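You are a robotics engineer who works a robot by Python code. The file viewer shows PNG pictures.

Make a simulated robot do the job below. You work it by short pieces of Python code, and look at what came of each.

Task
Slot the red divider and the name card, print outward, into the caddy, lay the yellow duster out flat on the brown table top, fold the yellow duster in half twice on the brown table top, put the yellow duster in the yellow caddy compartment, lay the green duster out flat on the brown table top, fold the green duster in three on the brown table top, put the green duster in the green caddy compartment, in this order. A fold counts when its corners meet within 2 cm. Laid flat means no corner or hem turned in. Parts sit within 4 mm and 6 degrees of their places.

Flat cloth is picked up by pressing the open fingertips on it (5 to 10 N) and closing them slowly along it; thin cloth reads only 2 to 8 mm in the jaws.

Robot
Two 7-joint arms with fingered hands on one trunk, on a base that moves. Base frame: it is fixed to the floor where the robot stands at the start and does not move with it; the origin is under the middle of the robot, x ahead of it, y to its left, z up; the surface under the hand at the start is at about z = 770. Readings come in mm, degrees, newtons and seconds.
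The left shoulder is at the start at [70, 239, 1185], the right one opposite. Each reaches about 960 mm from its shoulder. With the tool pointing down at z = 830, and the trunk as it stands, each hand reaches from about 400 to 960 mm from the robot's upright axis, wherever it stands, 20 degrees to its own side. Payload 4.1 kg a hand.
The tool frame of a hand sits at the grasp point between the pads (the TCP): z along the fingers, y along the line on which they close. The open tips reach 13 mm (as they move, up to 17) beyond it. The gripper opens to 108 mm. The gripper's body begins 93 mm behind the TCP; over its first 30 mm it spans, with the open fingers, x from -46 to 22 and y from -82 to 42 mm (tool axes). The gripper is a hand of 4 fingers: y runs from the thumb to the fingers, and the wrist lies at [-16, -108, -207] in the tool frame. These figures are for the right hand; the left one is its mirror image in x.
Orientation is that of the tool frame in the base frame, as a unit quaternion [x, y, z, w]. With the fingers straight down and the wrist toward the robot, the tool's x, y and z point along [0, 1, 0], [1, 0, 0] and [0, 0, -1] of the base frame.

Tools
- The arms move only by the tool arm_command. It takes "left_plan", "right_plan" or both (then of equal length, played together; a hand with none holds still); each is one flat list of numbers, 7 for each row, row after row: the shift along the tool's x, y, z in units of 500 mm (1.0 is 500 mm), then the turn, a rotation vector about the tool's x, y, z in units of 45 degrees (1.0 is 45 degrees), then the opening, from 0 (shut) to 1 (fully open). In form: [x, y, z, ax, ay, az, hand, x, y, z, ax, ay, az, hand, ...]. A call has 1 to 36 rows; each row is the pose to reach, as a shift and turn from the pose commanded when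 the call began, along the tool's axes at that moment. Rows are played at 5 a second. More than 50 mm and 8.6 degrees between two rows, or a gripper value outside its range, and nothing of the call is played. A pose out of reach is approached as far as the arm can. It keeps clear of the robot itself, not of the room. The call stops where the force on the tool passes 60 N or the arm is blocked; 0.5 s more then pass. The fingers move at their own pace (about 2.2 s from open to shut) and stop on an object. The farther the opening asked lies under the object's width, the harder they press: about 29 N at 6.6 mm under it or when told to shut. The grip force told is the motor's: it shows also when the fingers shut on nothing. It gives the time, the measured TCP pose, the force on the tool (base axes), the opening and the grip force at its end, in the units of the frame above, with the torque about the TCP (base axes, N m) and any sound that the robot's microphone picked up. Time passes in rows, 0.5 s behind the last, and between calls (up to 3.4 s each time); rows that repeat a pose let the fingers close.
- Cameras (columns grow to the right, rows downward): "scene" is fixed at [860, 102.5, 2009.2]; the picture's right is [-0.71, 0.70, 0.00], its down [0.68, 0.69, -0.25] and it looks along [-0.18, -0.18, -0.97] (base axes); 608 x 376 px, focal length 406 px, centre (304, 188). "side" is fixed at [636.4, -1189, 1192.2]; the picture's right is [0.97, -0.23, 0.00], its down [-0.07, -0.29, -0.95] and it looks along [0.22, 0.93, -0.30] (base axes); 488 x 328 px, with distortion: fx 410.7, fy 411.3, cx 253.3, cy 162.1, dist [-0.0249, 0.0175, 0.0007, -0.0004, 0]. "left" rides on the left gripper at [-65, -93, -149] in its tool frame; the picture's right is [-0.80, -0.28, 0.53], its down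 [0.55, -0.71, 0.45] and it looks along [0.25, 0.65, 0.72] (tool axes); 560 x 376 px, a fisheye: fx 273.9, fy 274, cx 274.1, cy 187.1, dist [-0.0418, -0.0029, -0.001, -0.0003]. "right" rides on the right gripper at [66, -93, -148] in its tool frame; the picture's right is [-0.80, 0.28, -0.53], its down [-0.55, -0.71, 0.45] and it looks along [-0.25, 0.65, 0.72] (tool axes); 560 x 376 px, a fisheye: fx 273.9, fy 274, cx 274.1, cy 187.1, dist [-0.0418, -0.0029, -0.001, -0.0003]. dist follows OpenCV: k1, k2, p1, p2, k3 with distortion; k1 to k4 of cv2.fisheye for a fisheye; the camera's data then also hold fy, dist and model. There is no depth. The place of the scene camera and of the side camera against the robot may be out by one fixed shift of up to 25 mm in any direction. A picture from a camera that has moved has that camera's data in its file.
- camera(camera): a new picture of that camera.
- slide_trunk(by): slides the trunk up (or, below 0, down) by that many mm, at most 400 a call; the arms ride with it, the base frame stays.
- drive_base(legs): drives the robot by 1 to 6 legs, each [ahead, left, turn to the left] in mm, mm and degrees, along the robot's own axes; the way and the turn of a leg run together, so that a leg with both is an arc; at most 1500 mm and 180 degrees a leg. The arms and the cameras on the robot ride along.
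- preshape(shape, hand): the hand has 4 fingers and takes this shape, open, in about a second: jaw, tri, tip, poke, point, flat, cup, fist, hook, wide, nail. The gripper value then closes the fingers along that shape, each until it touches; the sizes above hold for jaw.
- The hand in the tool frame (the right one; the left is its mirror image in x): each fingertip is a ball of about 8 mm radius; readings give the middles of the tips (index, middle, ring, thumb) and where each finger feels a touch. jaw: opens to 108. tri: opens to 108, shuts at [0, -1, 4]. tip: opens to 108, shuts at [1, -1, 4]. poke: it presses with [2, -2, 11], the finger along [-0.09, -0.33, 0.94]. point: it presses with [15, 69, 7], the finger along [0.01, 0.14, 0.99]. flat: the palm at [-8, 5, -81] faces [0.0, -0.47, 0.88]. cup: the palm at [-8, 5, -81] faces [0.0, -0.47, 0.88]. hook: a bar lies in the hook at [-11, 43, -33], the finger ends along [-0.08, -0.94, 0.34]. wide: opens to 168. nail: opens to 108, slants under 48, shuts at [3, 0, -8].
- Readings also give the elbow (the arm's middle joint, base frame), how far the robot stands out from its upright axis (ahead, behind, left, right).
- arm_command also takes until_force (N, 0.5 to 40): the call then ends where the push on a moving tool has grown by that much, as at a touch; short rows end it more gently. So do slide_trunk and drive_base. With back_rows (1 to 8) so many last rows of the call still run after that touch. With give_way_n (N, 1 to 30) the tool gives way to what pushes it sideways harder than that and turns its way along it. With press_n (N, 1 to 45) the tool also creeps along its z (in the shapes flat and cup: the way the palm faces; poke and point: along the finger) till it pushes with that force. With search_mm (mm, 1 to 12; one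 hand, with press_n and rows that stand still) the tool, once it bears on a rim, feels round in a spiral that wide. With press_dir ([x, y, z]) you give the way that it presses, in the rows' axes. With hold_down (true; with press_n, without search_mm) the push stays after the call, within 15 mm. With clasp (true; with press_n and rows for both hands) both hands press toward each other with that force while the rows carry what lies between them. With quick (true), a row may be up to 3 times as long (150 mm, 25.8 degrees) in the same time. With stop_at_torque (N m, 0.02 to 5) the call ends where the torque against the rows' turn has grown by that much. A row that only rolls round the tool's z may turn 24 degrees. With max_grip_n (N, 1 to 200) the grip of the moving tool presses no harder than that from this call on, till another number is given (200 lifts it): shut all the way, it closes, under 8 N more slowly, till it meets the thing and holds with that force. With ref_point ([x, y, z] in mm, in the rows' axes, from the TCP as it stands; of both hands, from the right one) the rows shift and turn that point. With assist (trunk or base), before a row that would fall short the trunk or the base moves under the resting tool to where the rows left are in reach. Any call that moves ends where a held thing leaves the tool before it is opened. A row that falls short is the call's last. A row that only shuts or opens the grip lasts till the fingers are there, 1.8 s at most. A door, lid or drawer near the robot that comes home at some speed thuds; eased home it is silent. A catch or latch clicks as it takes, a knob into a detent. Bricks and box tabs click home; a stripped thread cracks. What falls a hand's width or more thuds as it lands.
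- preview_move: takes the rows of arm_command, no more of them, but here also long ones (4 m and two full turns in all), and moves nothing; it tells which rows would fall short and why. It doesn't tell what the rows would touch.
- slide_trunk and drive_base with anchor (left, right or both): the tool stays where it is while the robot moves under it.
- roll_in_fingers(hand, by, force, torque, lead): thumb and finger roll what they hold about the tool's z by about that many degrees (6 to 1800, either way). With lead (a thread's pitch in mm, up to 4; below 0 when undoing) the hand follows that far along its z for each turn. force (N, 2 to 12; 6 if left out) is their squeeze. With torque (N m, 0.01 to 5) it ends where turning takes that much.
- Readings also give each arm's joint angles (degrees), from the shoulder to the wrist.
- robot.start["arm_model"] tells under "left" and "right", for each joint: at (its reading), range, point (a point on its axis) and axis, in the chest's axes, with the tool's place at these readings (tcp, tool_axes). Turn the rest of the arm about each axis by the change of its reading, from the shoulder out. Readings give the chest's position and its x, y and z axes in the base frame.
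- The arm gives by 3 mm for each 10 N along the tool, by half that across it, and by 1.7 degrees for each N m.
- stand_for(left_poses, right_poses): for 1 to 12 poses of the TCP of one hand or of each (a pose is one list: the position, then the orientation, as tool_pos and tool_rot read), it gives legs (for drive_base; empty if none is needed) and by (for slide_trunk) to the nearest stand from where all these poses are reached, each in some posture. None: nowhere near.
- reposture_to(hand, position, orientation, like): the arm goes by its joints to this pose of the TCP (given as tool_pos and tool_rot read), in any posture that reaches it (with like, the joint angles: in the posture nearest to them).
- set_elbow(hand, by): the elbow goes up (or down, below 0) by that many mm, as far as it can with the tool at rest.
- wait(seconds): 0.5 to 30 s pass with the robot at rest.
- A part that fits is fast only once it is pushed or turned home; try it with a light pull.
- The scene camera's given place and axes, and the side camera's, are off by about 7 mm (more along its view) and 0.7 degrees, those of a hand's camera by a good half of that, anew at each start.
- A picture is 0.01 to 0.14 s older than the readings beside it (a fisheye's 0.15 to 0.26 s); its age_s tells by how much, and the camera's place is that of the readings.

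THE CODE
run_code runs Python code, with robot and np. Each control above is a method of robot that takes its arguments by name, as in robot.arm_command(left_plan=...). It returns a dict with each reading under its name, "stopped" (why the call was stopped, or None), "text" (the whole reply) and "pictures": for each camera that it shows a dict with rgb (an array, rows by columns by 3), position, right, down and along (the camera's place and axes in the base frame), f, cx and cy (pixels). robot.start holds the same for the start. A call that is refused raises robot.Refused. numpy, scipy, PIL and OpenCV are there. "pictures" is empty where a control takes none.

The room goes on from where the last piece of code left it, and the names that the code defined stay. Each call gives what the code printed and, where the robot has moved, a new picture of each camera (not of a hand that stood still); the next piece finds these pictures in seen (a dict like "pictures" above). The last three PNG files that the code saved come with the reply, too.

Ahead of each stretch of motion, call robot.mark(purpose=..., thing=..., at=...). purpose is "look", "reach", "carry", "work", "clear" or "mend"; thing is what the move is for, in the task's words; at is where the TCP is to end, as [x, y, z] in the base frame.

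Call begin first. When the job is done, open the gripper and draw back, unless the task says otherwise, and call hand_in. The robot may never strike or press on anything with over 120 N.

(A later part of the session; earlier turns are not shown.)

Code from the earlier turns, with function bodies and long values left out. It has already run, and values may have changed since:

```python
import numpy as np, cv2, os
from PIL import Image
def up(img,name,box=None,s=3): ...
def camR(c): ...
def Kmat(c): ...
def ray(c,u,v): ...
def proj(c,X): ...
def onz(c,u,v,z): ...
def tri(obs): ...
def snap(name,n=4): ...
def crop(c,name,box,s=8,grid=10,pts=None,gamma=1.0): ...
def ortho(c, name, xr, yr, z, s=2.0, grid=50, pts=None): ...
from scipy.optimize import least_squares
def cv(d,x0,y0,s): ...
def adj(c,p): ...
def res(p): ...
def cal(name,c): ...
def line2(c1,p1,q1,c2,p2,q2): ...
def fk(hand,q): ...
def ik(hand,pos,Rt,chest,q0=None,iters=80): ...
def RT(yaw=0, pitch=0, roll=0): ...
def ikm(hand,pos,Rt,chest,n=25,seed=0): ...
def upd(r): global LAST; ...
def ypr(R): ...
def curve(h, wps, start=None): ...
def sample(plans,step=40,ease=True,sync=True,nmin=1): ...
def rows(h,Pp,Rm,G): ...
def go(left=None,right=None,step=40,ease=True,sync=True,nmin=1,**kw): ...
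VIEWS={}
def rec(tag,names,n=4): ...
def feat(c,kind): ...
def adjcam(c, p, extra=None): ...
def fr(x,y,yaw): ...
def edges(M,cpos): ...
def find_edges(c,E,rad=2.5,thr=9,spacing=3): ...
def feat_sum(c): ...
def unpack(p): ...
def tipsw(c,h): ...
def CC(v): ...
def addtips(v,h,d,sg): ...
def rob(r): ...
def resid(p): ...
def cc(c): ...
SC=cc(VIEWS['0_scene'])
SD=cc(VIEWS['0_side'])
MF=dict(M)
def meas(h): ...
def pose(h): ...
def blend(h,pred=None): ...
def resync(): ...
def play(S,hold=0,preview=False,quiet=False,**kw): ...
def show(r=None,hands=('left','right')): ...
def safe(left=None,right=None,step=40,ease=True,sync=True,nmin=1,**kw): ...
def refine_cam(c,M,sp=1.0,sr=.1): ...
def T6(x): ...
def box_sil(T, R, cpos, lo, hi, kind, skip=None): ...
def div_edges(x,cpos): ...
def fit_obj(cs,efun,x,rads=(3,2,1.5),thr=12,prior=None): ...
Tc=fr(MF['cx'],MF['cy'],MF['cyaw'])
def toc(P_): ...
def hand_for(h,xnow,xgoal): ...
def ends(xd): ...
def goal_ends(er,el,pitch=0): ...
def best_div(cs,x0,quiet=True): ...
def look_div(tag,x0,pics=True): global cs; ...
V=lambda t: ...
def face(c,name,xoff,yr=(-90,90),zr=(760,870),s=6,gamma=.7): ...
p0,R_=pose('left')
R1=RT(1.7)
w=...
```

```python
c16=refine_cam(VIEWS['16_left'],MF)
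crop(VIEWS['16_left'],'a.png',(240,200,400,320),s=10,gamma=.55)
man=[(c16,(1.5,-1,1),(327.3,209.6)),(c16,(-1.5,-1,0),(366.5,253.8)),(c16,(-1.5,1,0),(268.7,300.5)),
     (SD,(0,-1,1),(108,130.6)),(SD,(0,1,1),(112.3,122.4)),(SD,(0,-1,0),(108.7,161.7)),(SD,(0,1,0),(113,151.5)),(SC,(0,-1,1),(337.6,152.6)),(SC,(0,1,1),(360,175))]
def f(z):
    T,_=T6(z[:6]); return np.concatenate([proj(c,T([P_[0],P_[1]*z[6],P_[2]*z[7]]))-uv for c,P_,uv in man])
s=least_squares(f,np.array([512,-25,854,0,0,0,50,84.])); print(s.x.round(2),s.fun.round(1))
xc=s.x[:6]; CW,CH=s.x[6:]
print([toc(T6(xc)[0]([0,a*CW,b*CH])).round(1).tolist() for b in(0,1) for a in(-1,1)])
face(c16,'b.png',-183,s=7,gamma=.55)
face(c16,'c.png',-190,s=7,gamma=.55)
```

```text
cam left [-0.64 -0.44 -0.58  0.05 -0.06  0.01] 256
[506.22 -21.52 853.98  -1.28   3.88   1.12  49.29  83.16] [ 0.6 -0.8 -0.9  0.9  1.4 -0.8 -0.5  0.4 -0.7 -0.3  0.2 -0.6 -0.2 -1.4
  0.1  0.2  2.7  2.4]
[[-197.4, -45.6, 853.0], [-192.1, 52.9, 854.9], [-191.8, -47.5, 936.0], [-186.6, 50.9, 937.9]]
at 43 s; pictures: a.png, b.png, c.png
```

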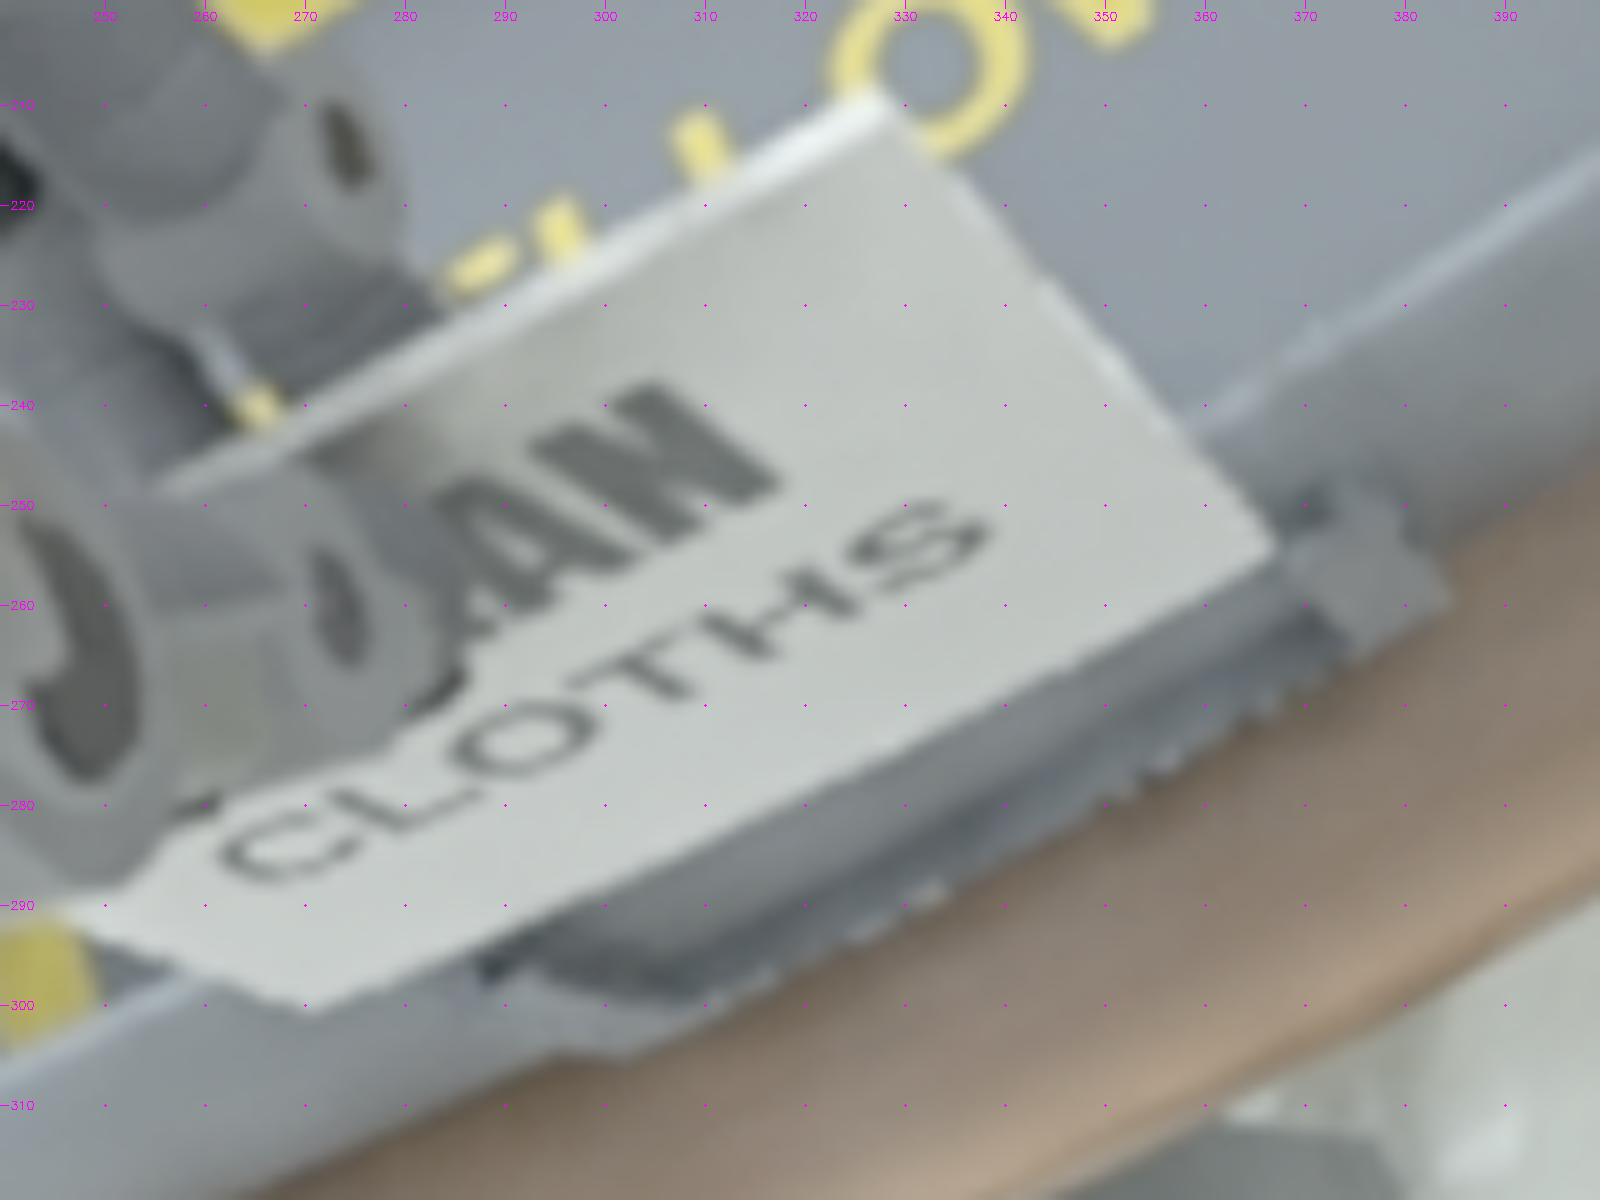

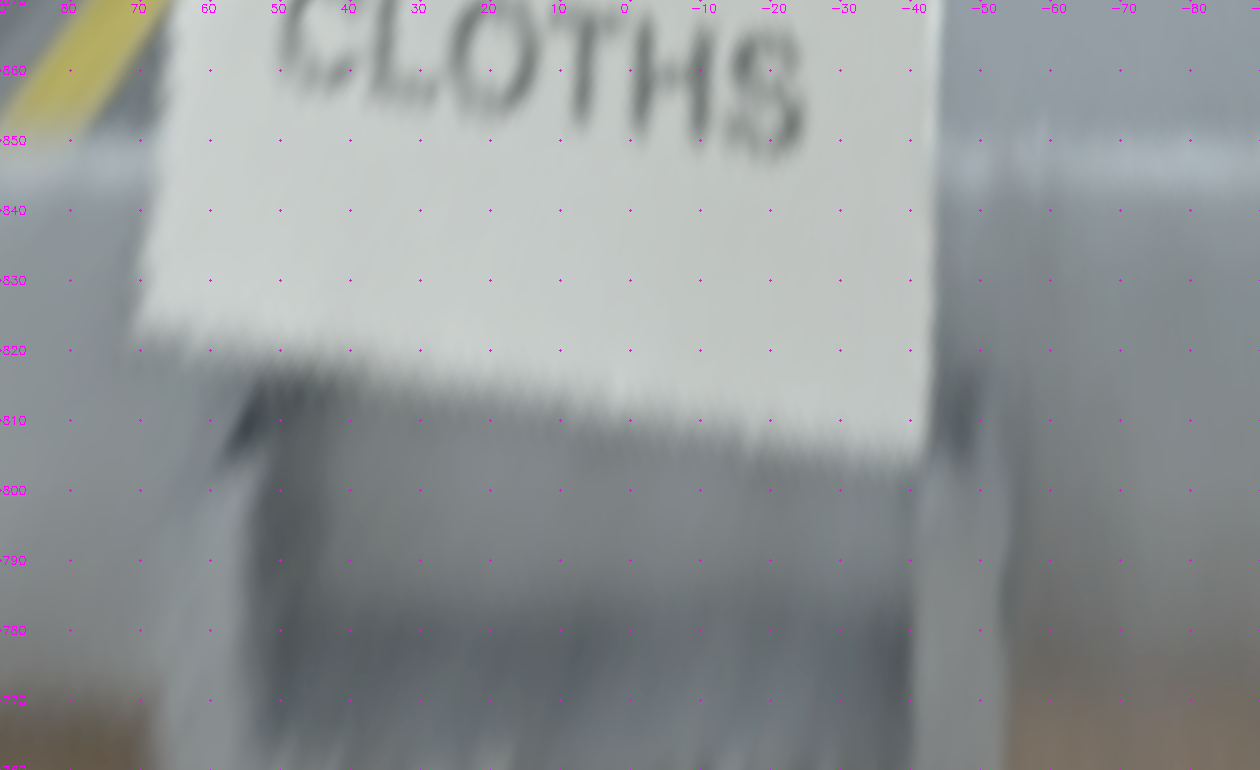

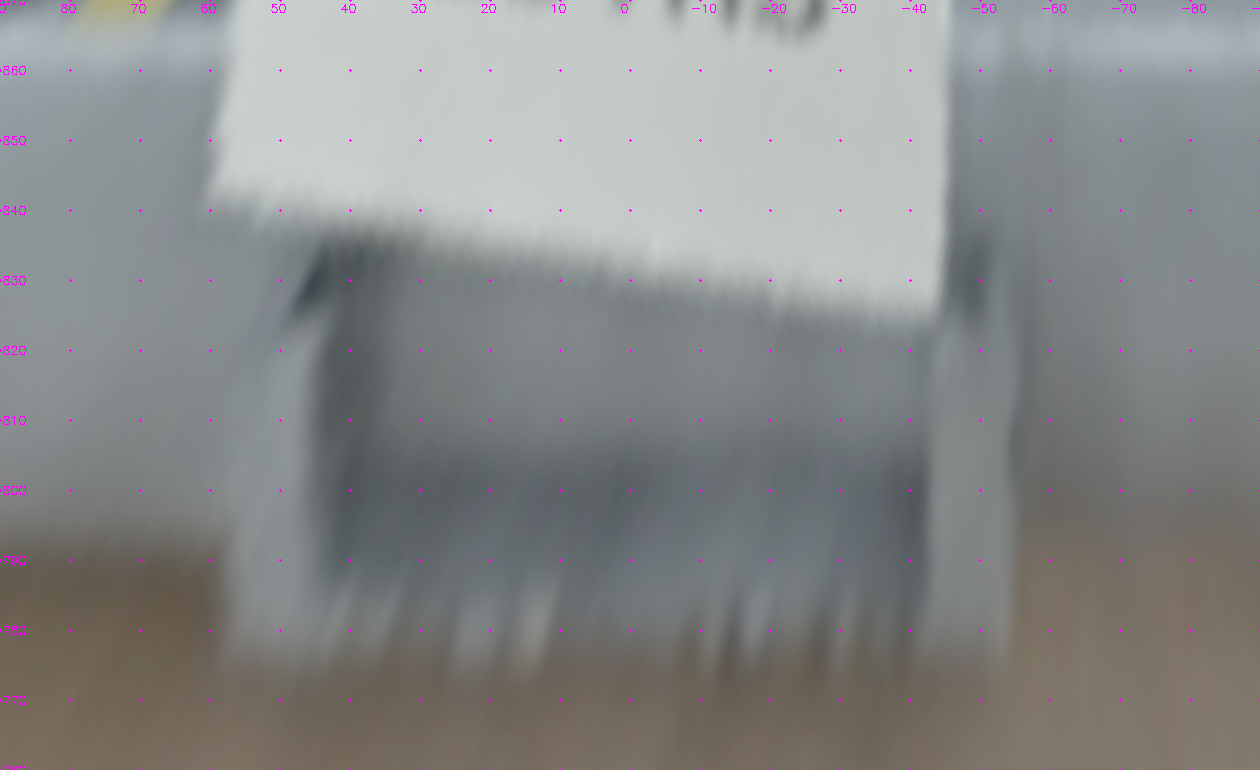

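```python
CT=1.5
def card_edges(x,cpos):
    T,R=T6(x); return box_sil(T,R,cpos,(-CT,-CW,0),(CT,CW,CH),'w')
CW,CH=49.5,83.3
xc,D=fit_obj([c16,cc(VIEWS['16_side'])],card_edges,xc,rads=(2,1.5,1.2),thr=14); print(xc.round(2))
def cends(xc): print('card corners (caddy frame)',[toc(T6(xc)[0]([0,a*CW,b*CH])).round(1).tolist() for b in(0,1) for a in(-1,1)])
cends(xc)
g0=np.array([*Tc([-190,1.5,843]),MF['cyaw']-1,1,0.3]); g1=np.array([*Tc([-186.3,1,826]),MF['cyaw'],-.8,0])
W=[hand_for('left',xc,g) for g in(g0,g1)]
for w in W: print(w[0].round(1),ypr(w[1]).round(1))
robot.mark(purpose='carry',thing='name card',at=W[-1][0].tolist())
r=safe(left=W,step=9)
if r:
    rec('17',['left','side'],4); c17=refine_cam(VIEWS['17_left'],MF)
    xc,D=fit_obj([c17,cc(VIEWS['17_side'])],card_edges,g1,rads=(4,2.5,1.5,1.2),thr=14); print(xc.round(2)); cends(xc)
    crop(VIEWS['17_left'],'a.png',(240,200,400,320),s=10,gamma=.55,pts=np.vstack([d[2] for d in D[:1]])[::3])
    crop(VIEWS['17_side'],'b.png',(80,90,170,210),s=10)
    face(c17,'c.png',-186,s=7,gamma=.55)
```

```text
n [129, 35] med 0.32 sd [0.09 0.12 0.25 0.09 0.07 0.13]
[ 5.0510e+02 -2.2180e+01  8.5398e+02 -1.2100e+00  5.0800e+00  5.9000e-01]
card corners (caddy frame) [[-198.4, -46.4, 853.5], [-193.3, 52.5, 854.5], [-191.1, -47.6, 936.4], [-186.0, 51.2, 937.5]]
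[514.2 -25.7 919.4] [ 3.6  4.  -0.5]
[515.6 -25.7 902.5] [ 4.7  5.8 -0.9]
preview: 6 rows; every row is in reach
t 45.0 stopped None
  left [515.3 -25.6 904.4] est [515.5 -25.7 903. ] ypr [ 4.5  5.9 -0.8] F [-0.4, -0.3, -0.8] M [-0.01, -0.02, -0.01] w 0.1 g 9.3 q [-44, 58, 10, 141, -154, 48, -140] elb [103, 146, 1175]
    touch [[-9.2, -1.9, 4.1], [9.9, -1.3, 4.3], None, [-1.2, -3.5, 2.7]]
  > left joints allow a turn about the tool's z of: [40.0, -10.0]
  cam left [-0.8  -0.98  0.31 -0.1   0.04  0.08] 217
  n [124, 27] med 0.14 sd [0.11 0.11 0.23 0.08 0.07 0.11]
[ 5.1340e+02 -2.5020e+01  8.2614e+02  4.6000e-01 -6.4000e-01  6.1000e-01]
card corners (caddy frame) [[-188.7, -49.5, 825.6], [-186.6, 49.4, 826.7], [-189.7, -50.4, 908.9], [-187.5, 48.6, 910.0]]
at 45 s; pictures: scene, left, side, a.png, b.png, c.png
```

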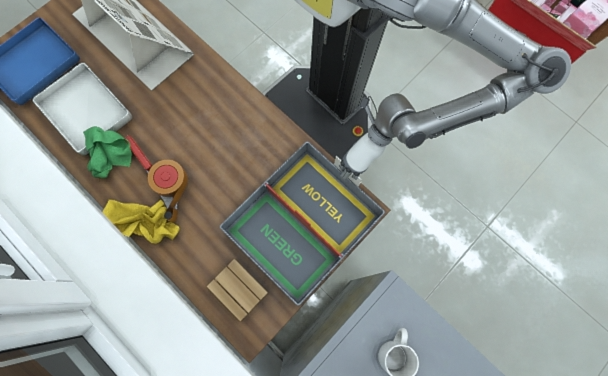

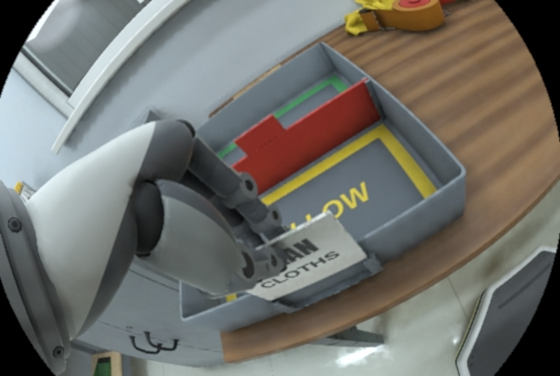

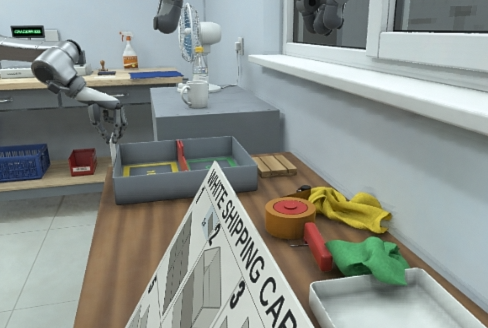

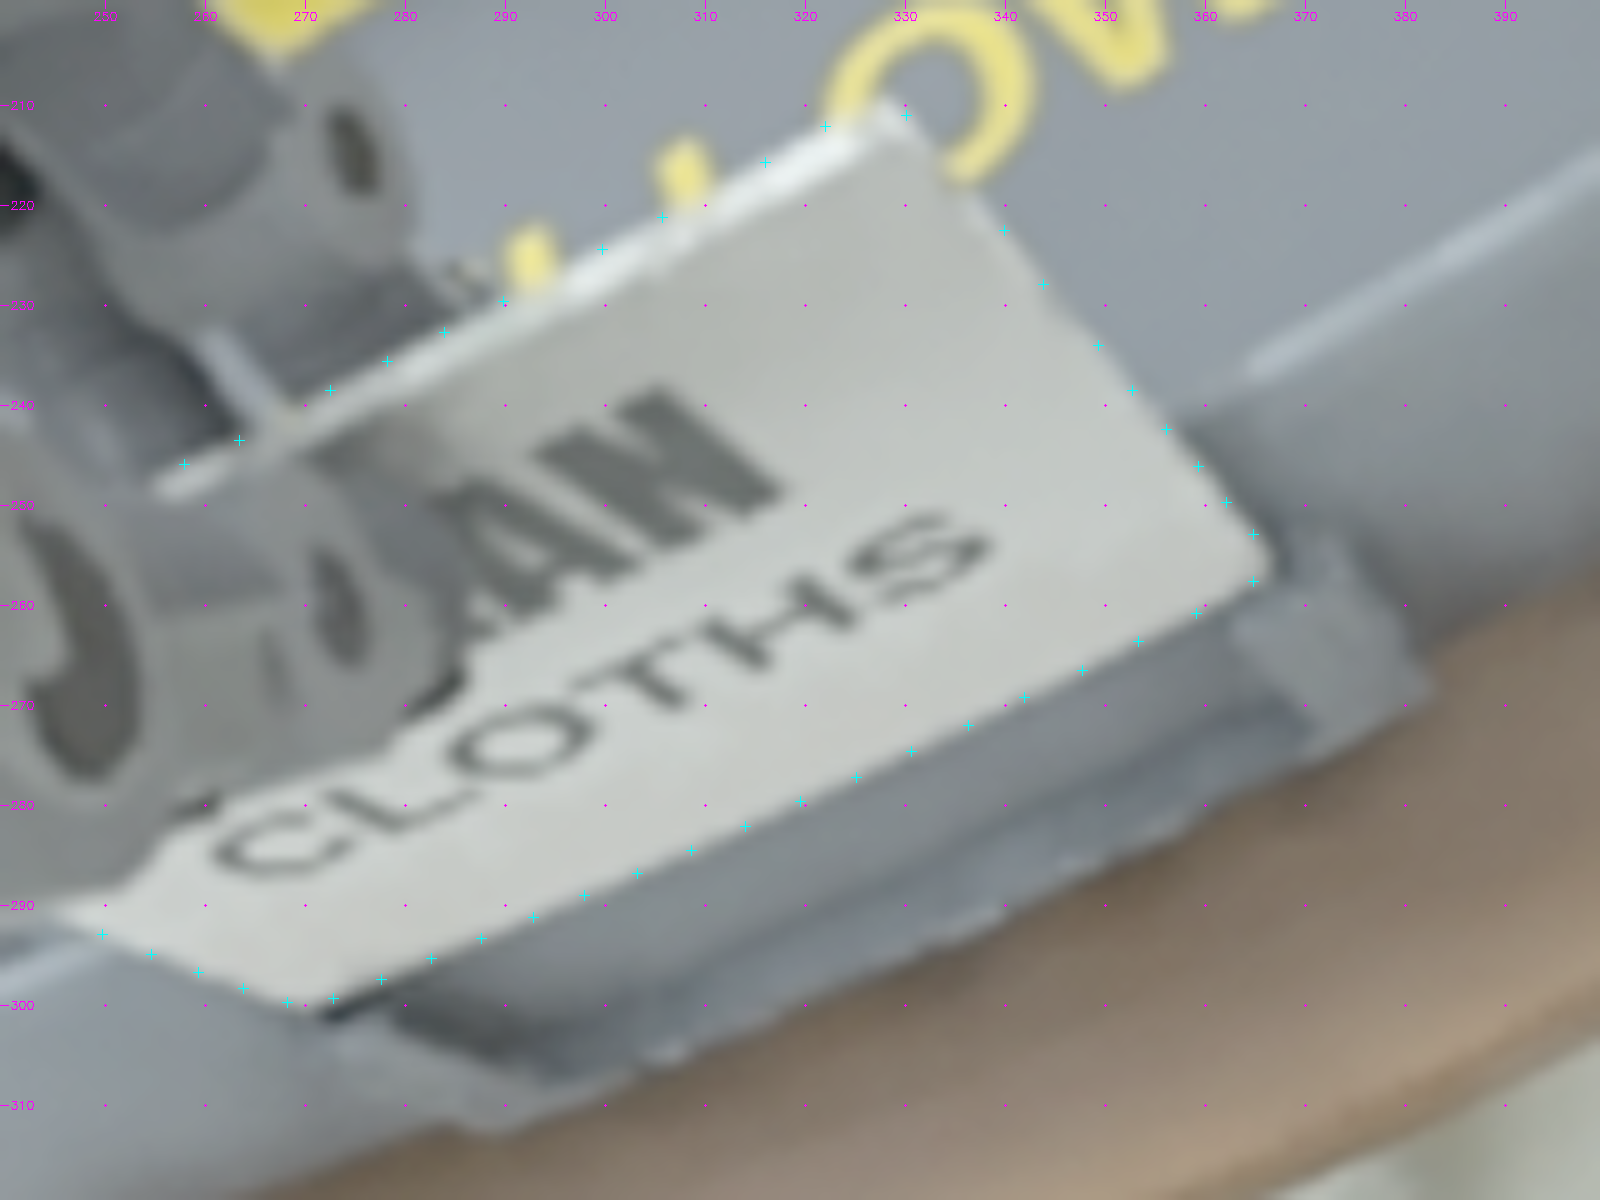

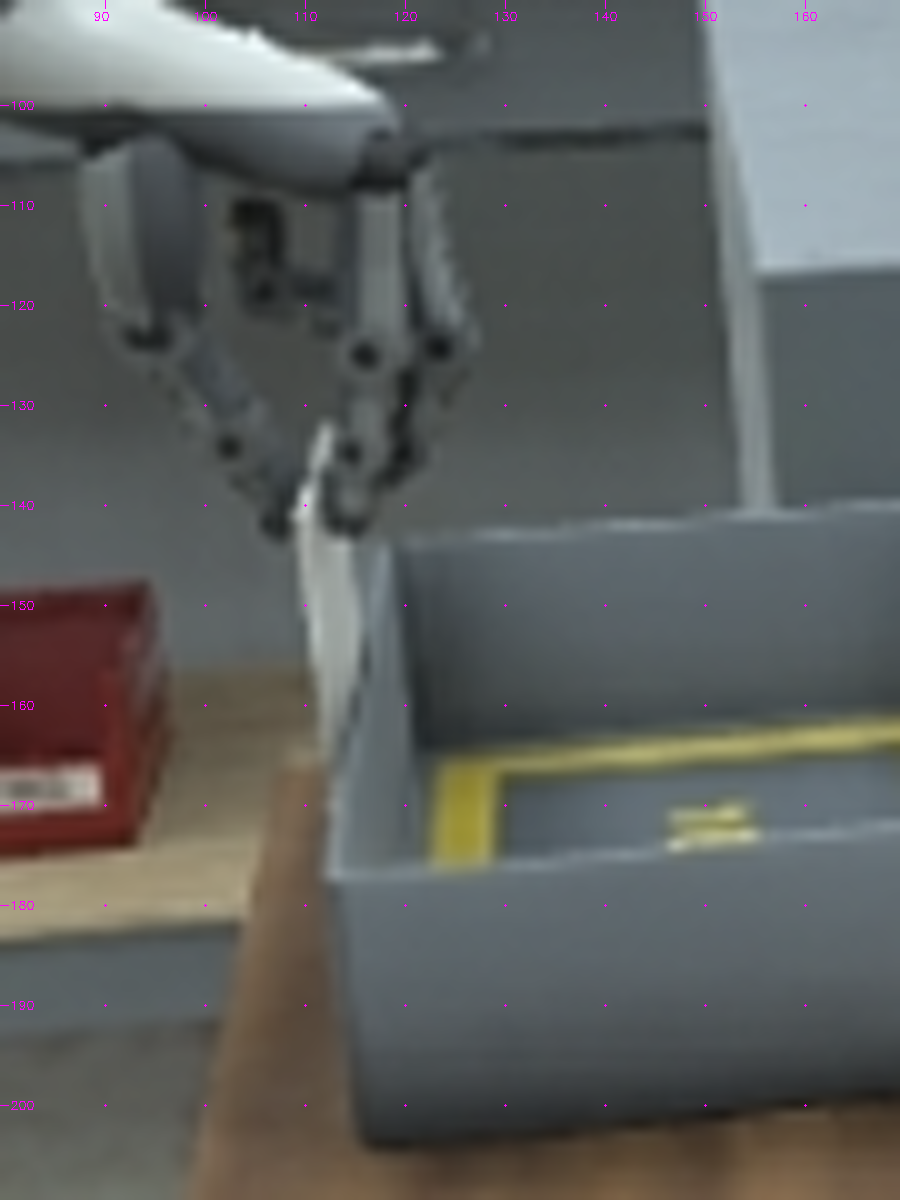

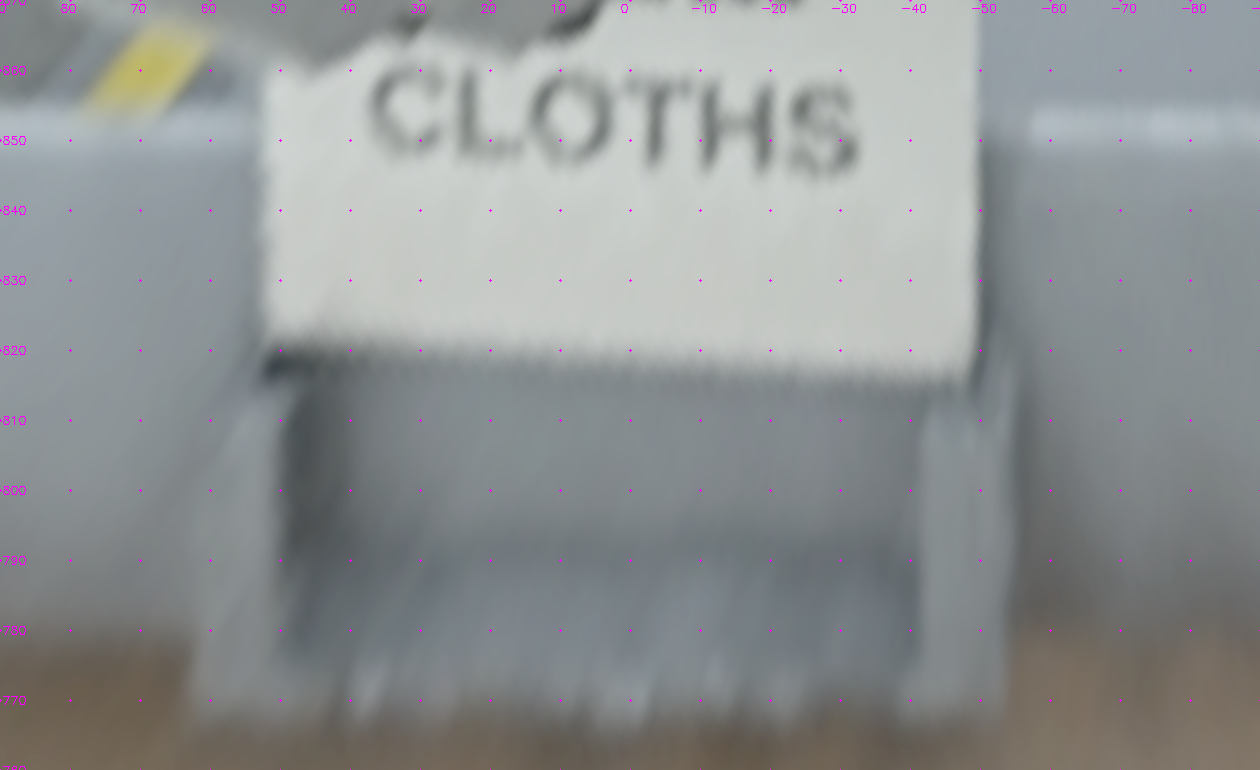

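```python
gs=[np.array([*Tc([x,.6,z]),MF['cyaw']+.1,pt,0]) for x,z,pt in[(-186,825,-1),(-184.6,823,-1.3),(-184.4,820,-1.3),(-184.4,817,-1.3),(-184.5,814,-1.2),(-184.8,810,-1),(-185.2,806,-.7),(-185.6,801,-.3),(-185.8,796,0),(-185.8,792,0),(-185.8,788,0),(-185.8,785,0),(-185.8,782,0),(-185.8,779.5,0)]]
W=[hand_for('left',xc,g) for g in gs]
S={'left':(np.array([w[0] for w in W]),np.array([w[1] for w in W]),np.zeros(len(W)))}
robot.mark(purpose='work',thing='name card',at=W[-3][0].tolist())
z0=pose('left')[0][2]
if play(S,preview=True):
    play(S,until_force=3)
    rec('18',['left','side'],4); c18=refine_cam(VIEWS['18_left'],MF)
    g=gs[-1].copy(); g[2]=826+pose('left')[0][2]-z0
    xc,D=fit_obj([c18,cc(VIEWS['18_side'])],card_edges,g,rads=(4,2.5,1.5,1.2),thr=14); print(xc.round(2)); cends(xc)
    crop(VIEWS['18_left'],'a.png',(240,200,400,320),s=10,gamma=.55)
    crop(VIEWS['18_side'],'b.png',(80,90,170,210),s=10)
    face(c18,'c.png',-188,s=7,gamma=.55)
```

```text
preview: 14 rows; every row is in reach
t 48.1 stopped stopped in row 13 (left hand): the force on the tool changed by as much as was asked; the commanded pose now lies on the row's line, as far along as the tool got
  left [516.7 -24.5 866.3] est [516.7 -24.5 866.3] ypr [ 6.1  5.2 -1.2] F [0.0, -0.2, 0.6] M [-0.04, 0.0, 0.0] w 0.1 g 9.2 q [-42, 55, 5, 136, -158, 47, -141] elb [103, 134, 1147]
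    touch [[-9.2, -1.6, 3.8], [9.6, -0.8, 3.7], None, [-0.6, -5.0, 3.5]]
  > left joints allow a turn about the tool's z of: [40.0, -20.0]
  > stopped in row 13 (left hand): the force on the tool changed by as much as was asked; the commanded pose now lies on the row's line, as far along as the tool got
  cam left [-0.66 -2.55  0.24 -0.01  0.05  0.08] 221
  n [109, 16] med 0.21 sd [0.13 0.23 0.31 0.12 0.08 0.19]
[ 5.1330e+02 -2.3840e+01  7.8909e+02  1.8100e+00  9.6000e-01  4.3000e-01]
card corners (caddy frame) [[-187.6, -48.4, 788.7], [-187.8, 50.6, 789.5], [-186.2, -49.0, 872.0], [-186.4, 50.0, 872.7]]
at 48 s; pictures: scene, left, side, a.png, b.png, c.png
```

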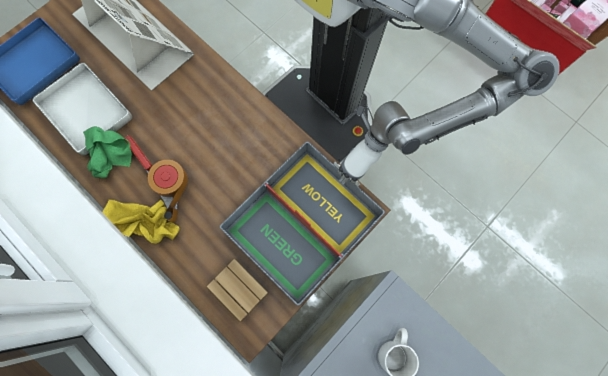

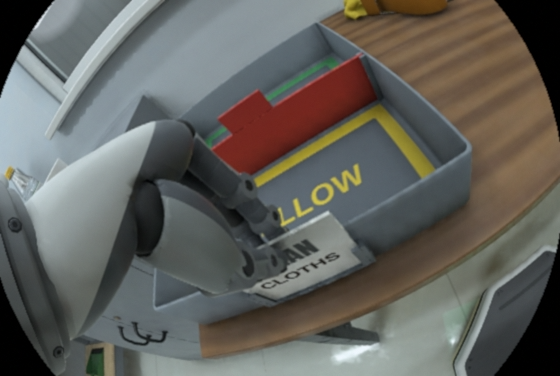

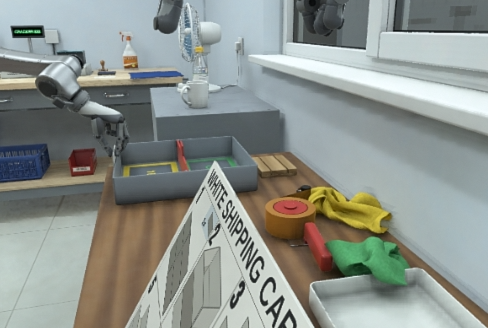

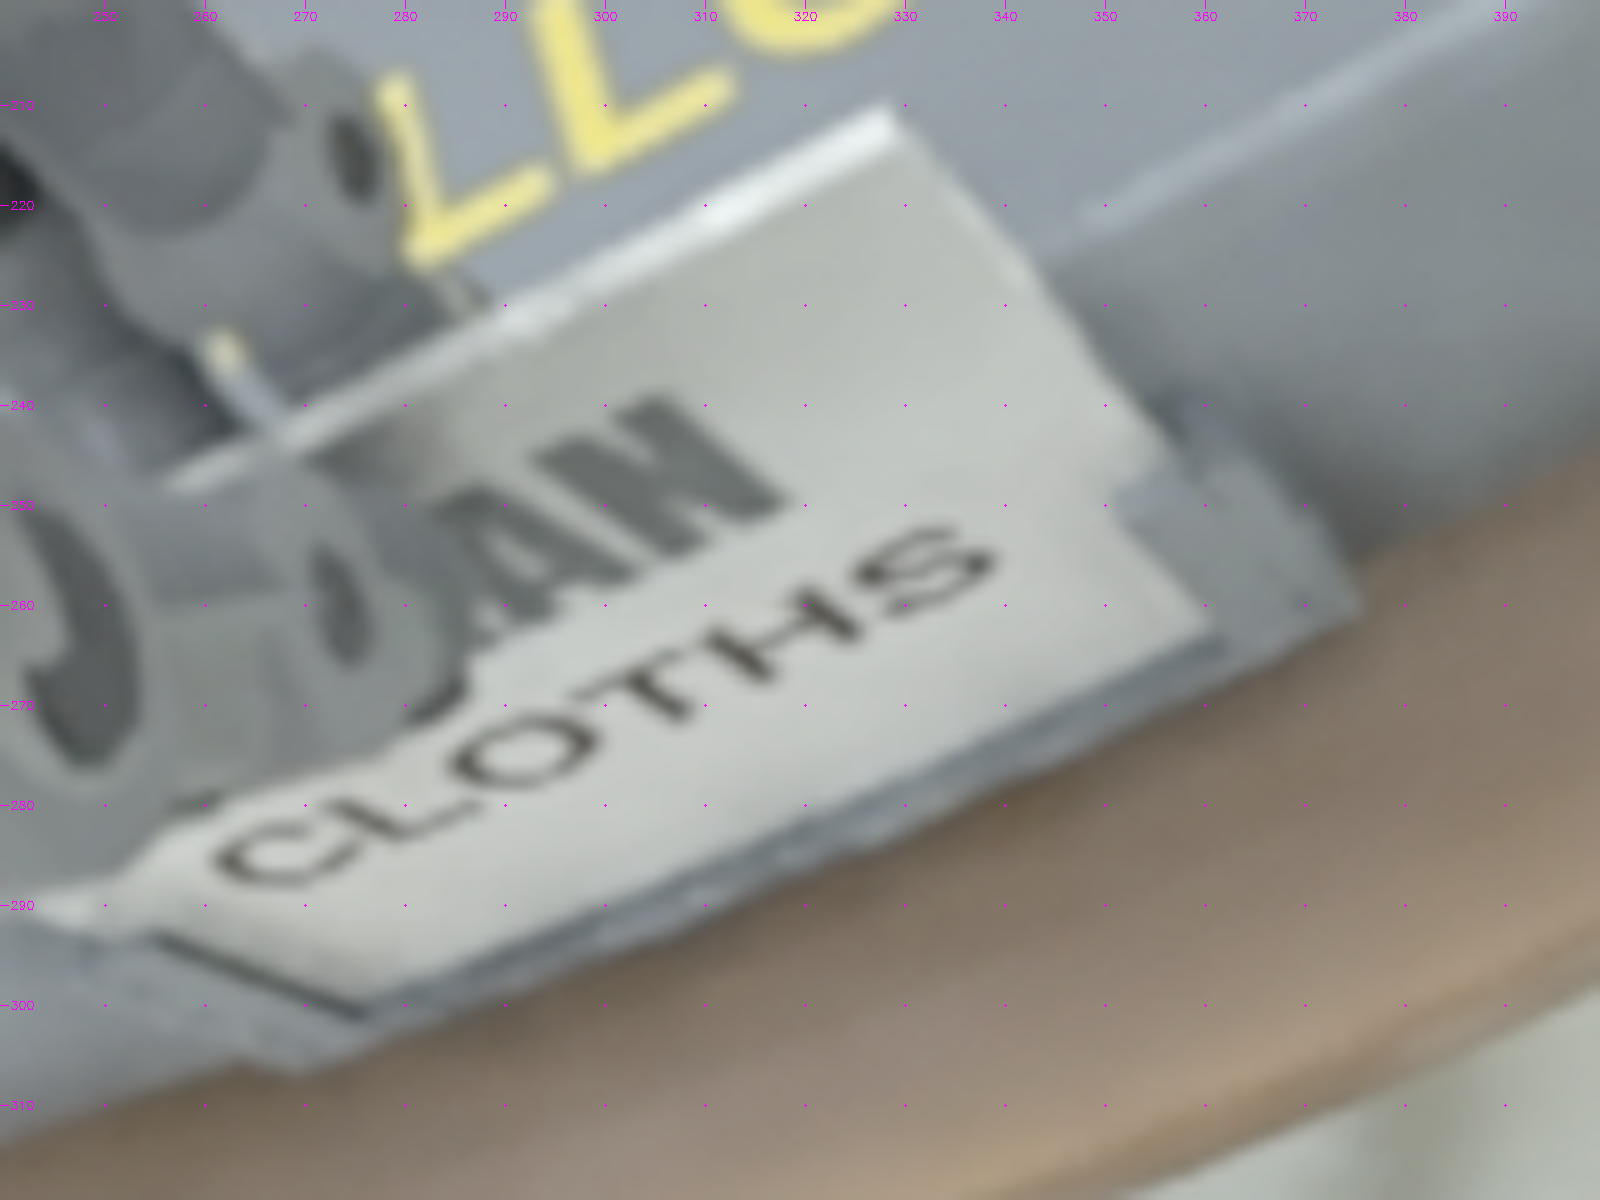

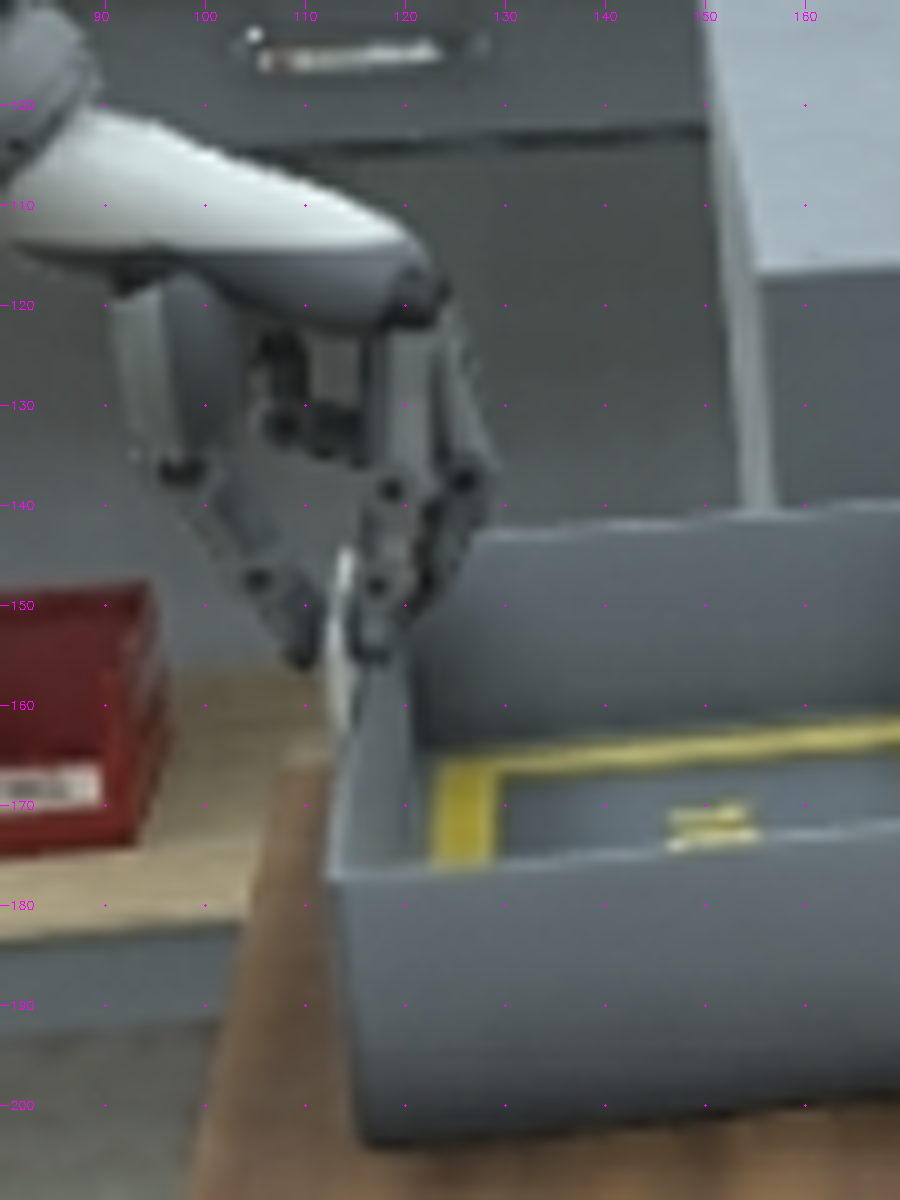

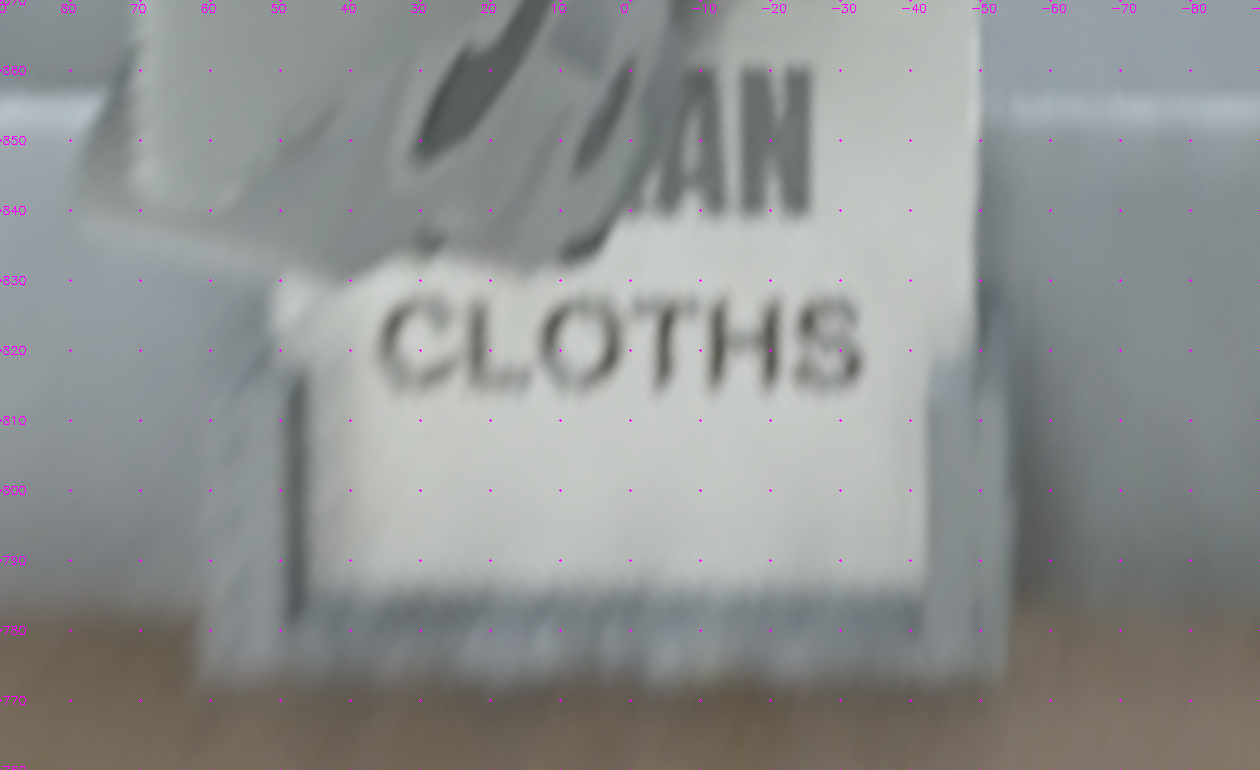

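```python
def lookat(c,target,half=160,px=700,gamma=.8,up_=(0,0,1)):
    # undistorted, upright view of a camera aimed at target; returns image and a pinhole camera dict
    d=np.array(target,float)-c['position']; L=np.linalg.norm(d); d/=L
    rt=np.cross(d,up_); rt/=np.linalg.norm(rt); dn=np.cross(d,rt); f=px/2/(half/L)
    u,v=np.meshgrid(np.arange(px),np.arange(px)); Dv=d+((u-px/2)/f)[...,None]*rt+((v-px/2)/f)[...,None]*dn
    uv=proj(c,c['position']+Dv*100).astype(np.float32)
    im=cv2.remap(c['rgb'],uv[...,0],uv[...,1],cv2.INTER_CUBIC); im=(255*(im/255.)**gamma).astype(np.uint8)
    return dict(position=c['position'],right=rt,down=dn,along=d,f=f,cx=px/2,cy=px/2,rgb=im)
def sheet(cs_,name,cols=2,labels=None,pts=None,grid=100):
    ims=[]
    for i,c in enumerate(cs_):
        im=c['rgb'].copy(); n=im.shape[0]
        if grid:
            for a in range(0,n,grid):
                cv2.putText(im,str(a),(a+2,12),0,.4,(255,0,255),1); cv2.putText(im,str(a),(2,a+4),0,.4,(255,0,255),1)
                for b in range(0,n,grid): cv2.drawMarker(im,(a,b),(255,0,255),cv2.MARKER_CROSS,5,1)
        if labels: cv2.putText(im,labels[i],(n//2-40,n-10),0,.7,(255,255,255),2)
        if pts is not None:
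            for j,q in enumerate(proj(c,np.array(pts,float))):
                cv2.drawMarker(im,(int(q[0]),int(q[1])),(0,255,255),cv2.MARKER_CROSS,12,1); cv2.putText(im,str(j),(int(q[0])+5,int(q[1])-5),0,.45,(0,255,255),1)
        ims.append(im)
    while len(ims)%cols: ims.append(np.zeros_like(ims[0]))
    Image.fromarray(np.vstack([np.hstack(ims[i:i+cols]) for i in range(0,len(ims),cols)])).save(name)
tg=(1050,-365,795)
ks=['2_left','15_left','5_left','1_left']; LA={k:lookat(V(k),tg,half=130) for k in ks+['0_side','0_right','1_right']}; LA['0_scene']=lookat(SC,tg,half=130,up_=(1,0,0))
sheet([LA[k] for k in ks],'a.png',labels=ks)
ks=['0_scene','0_side','0_right','1_right']; sheet([LA[k] for k in ks],'b.png',labels=ks)
```

```text
at 48 s; pictures: a.png, b.png
```

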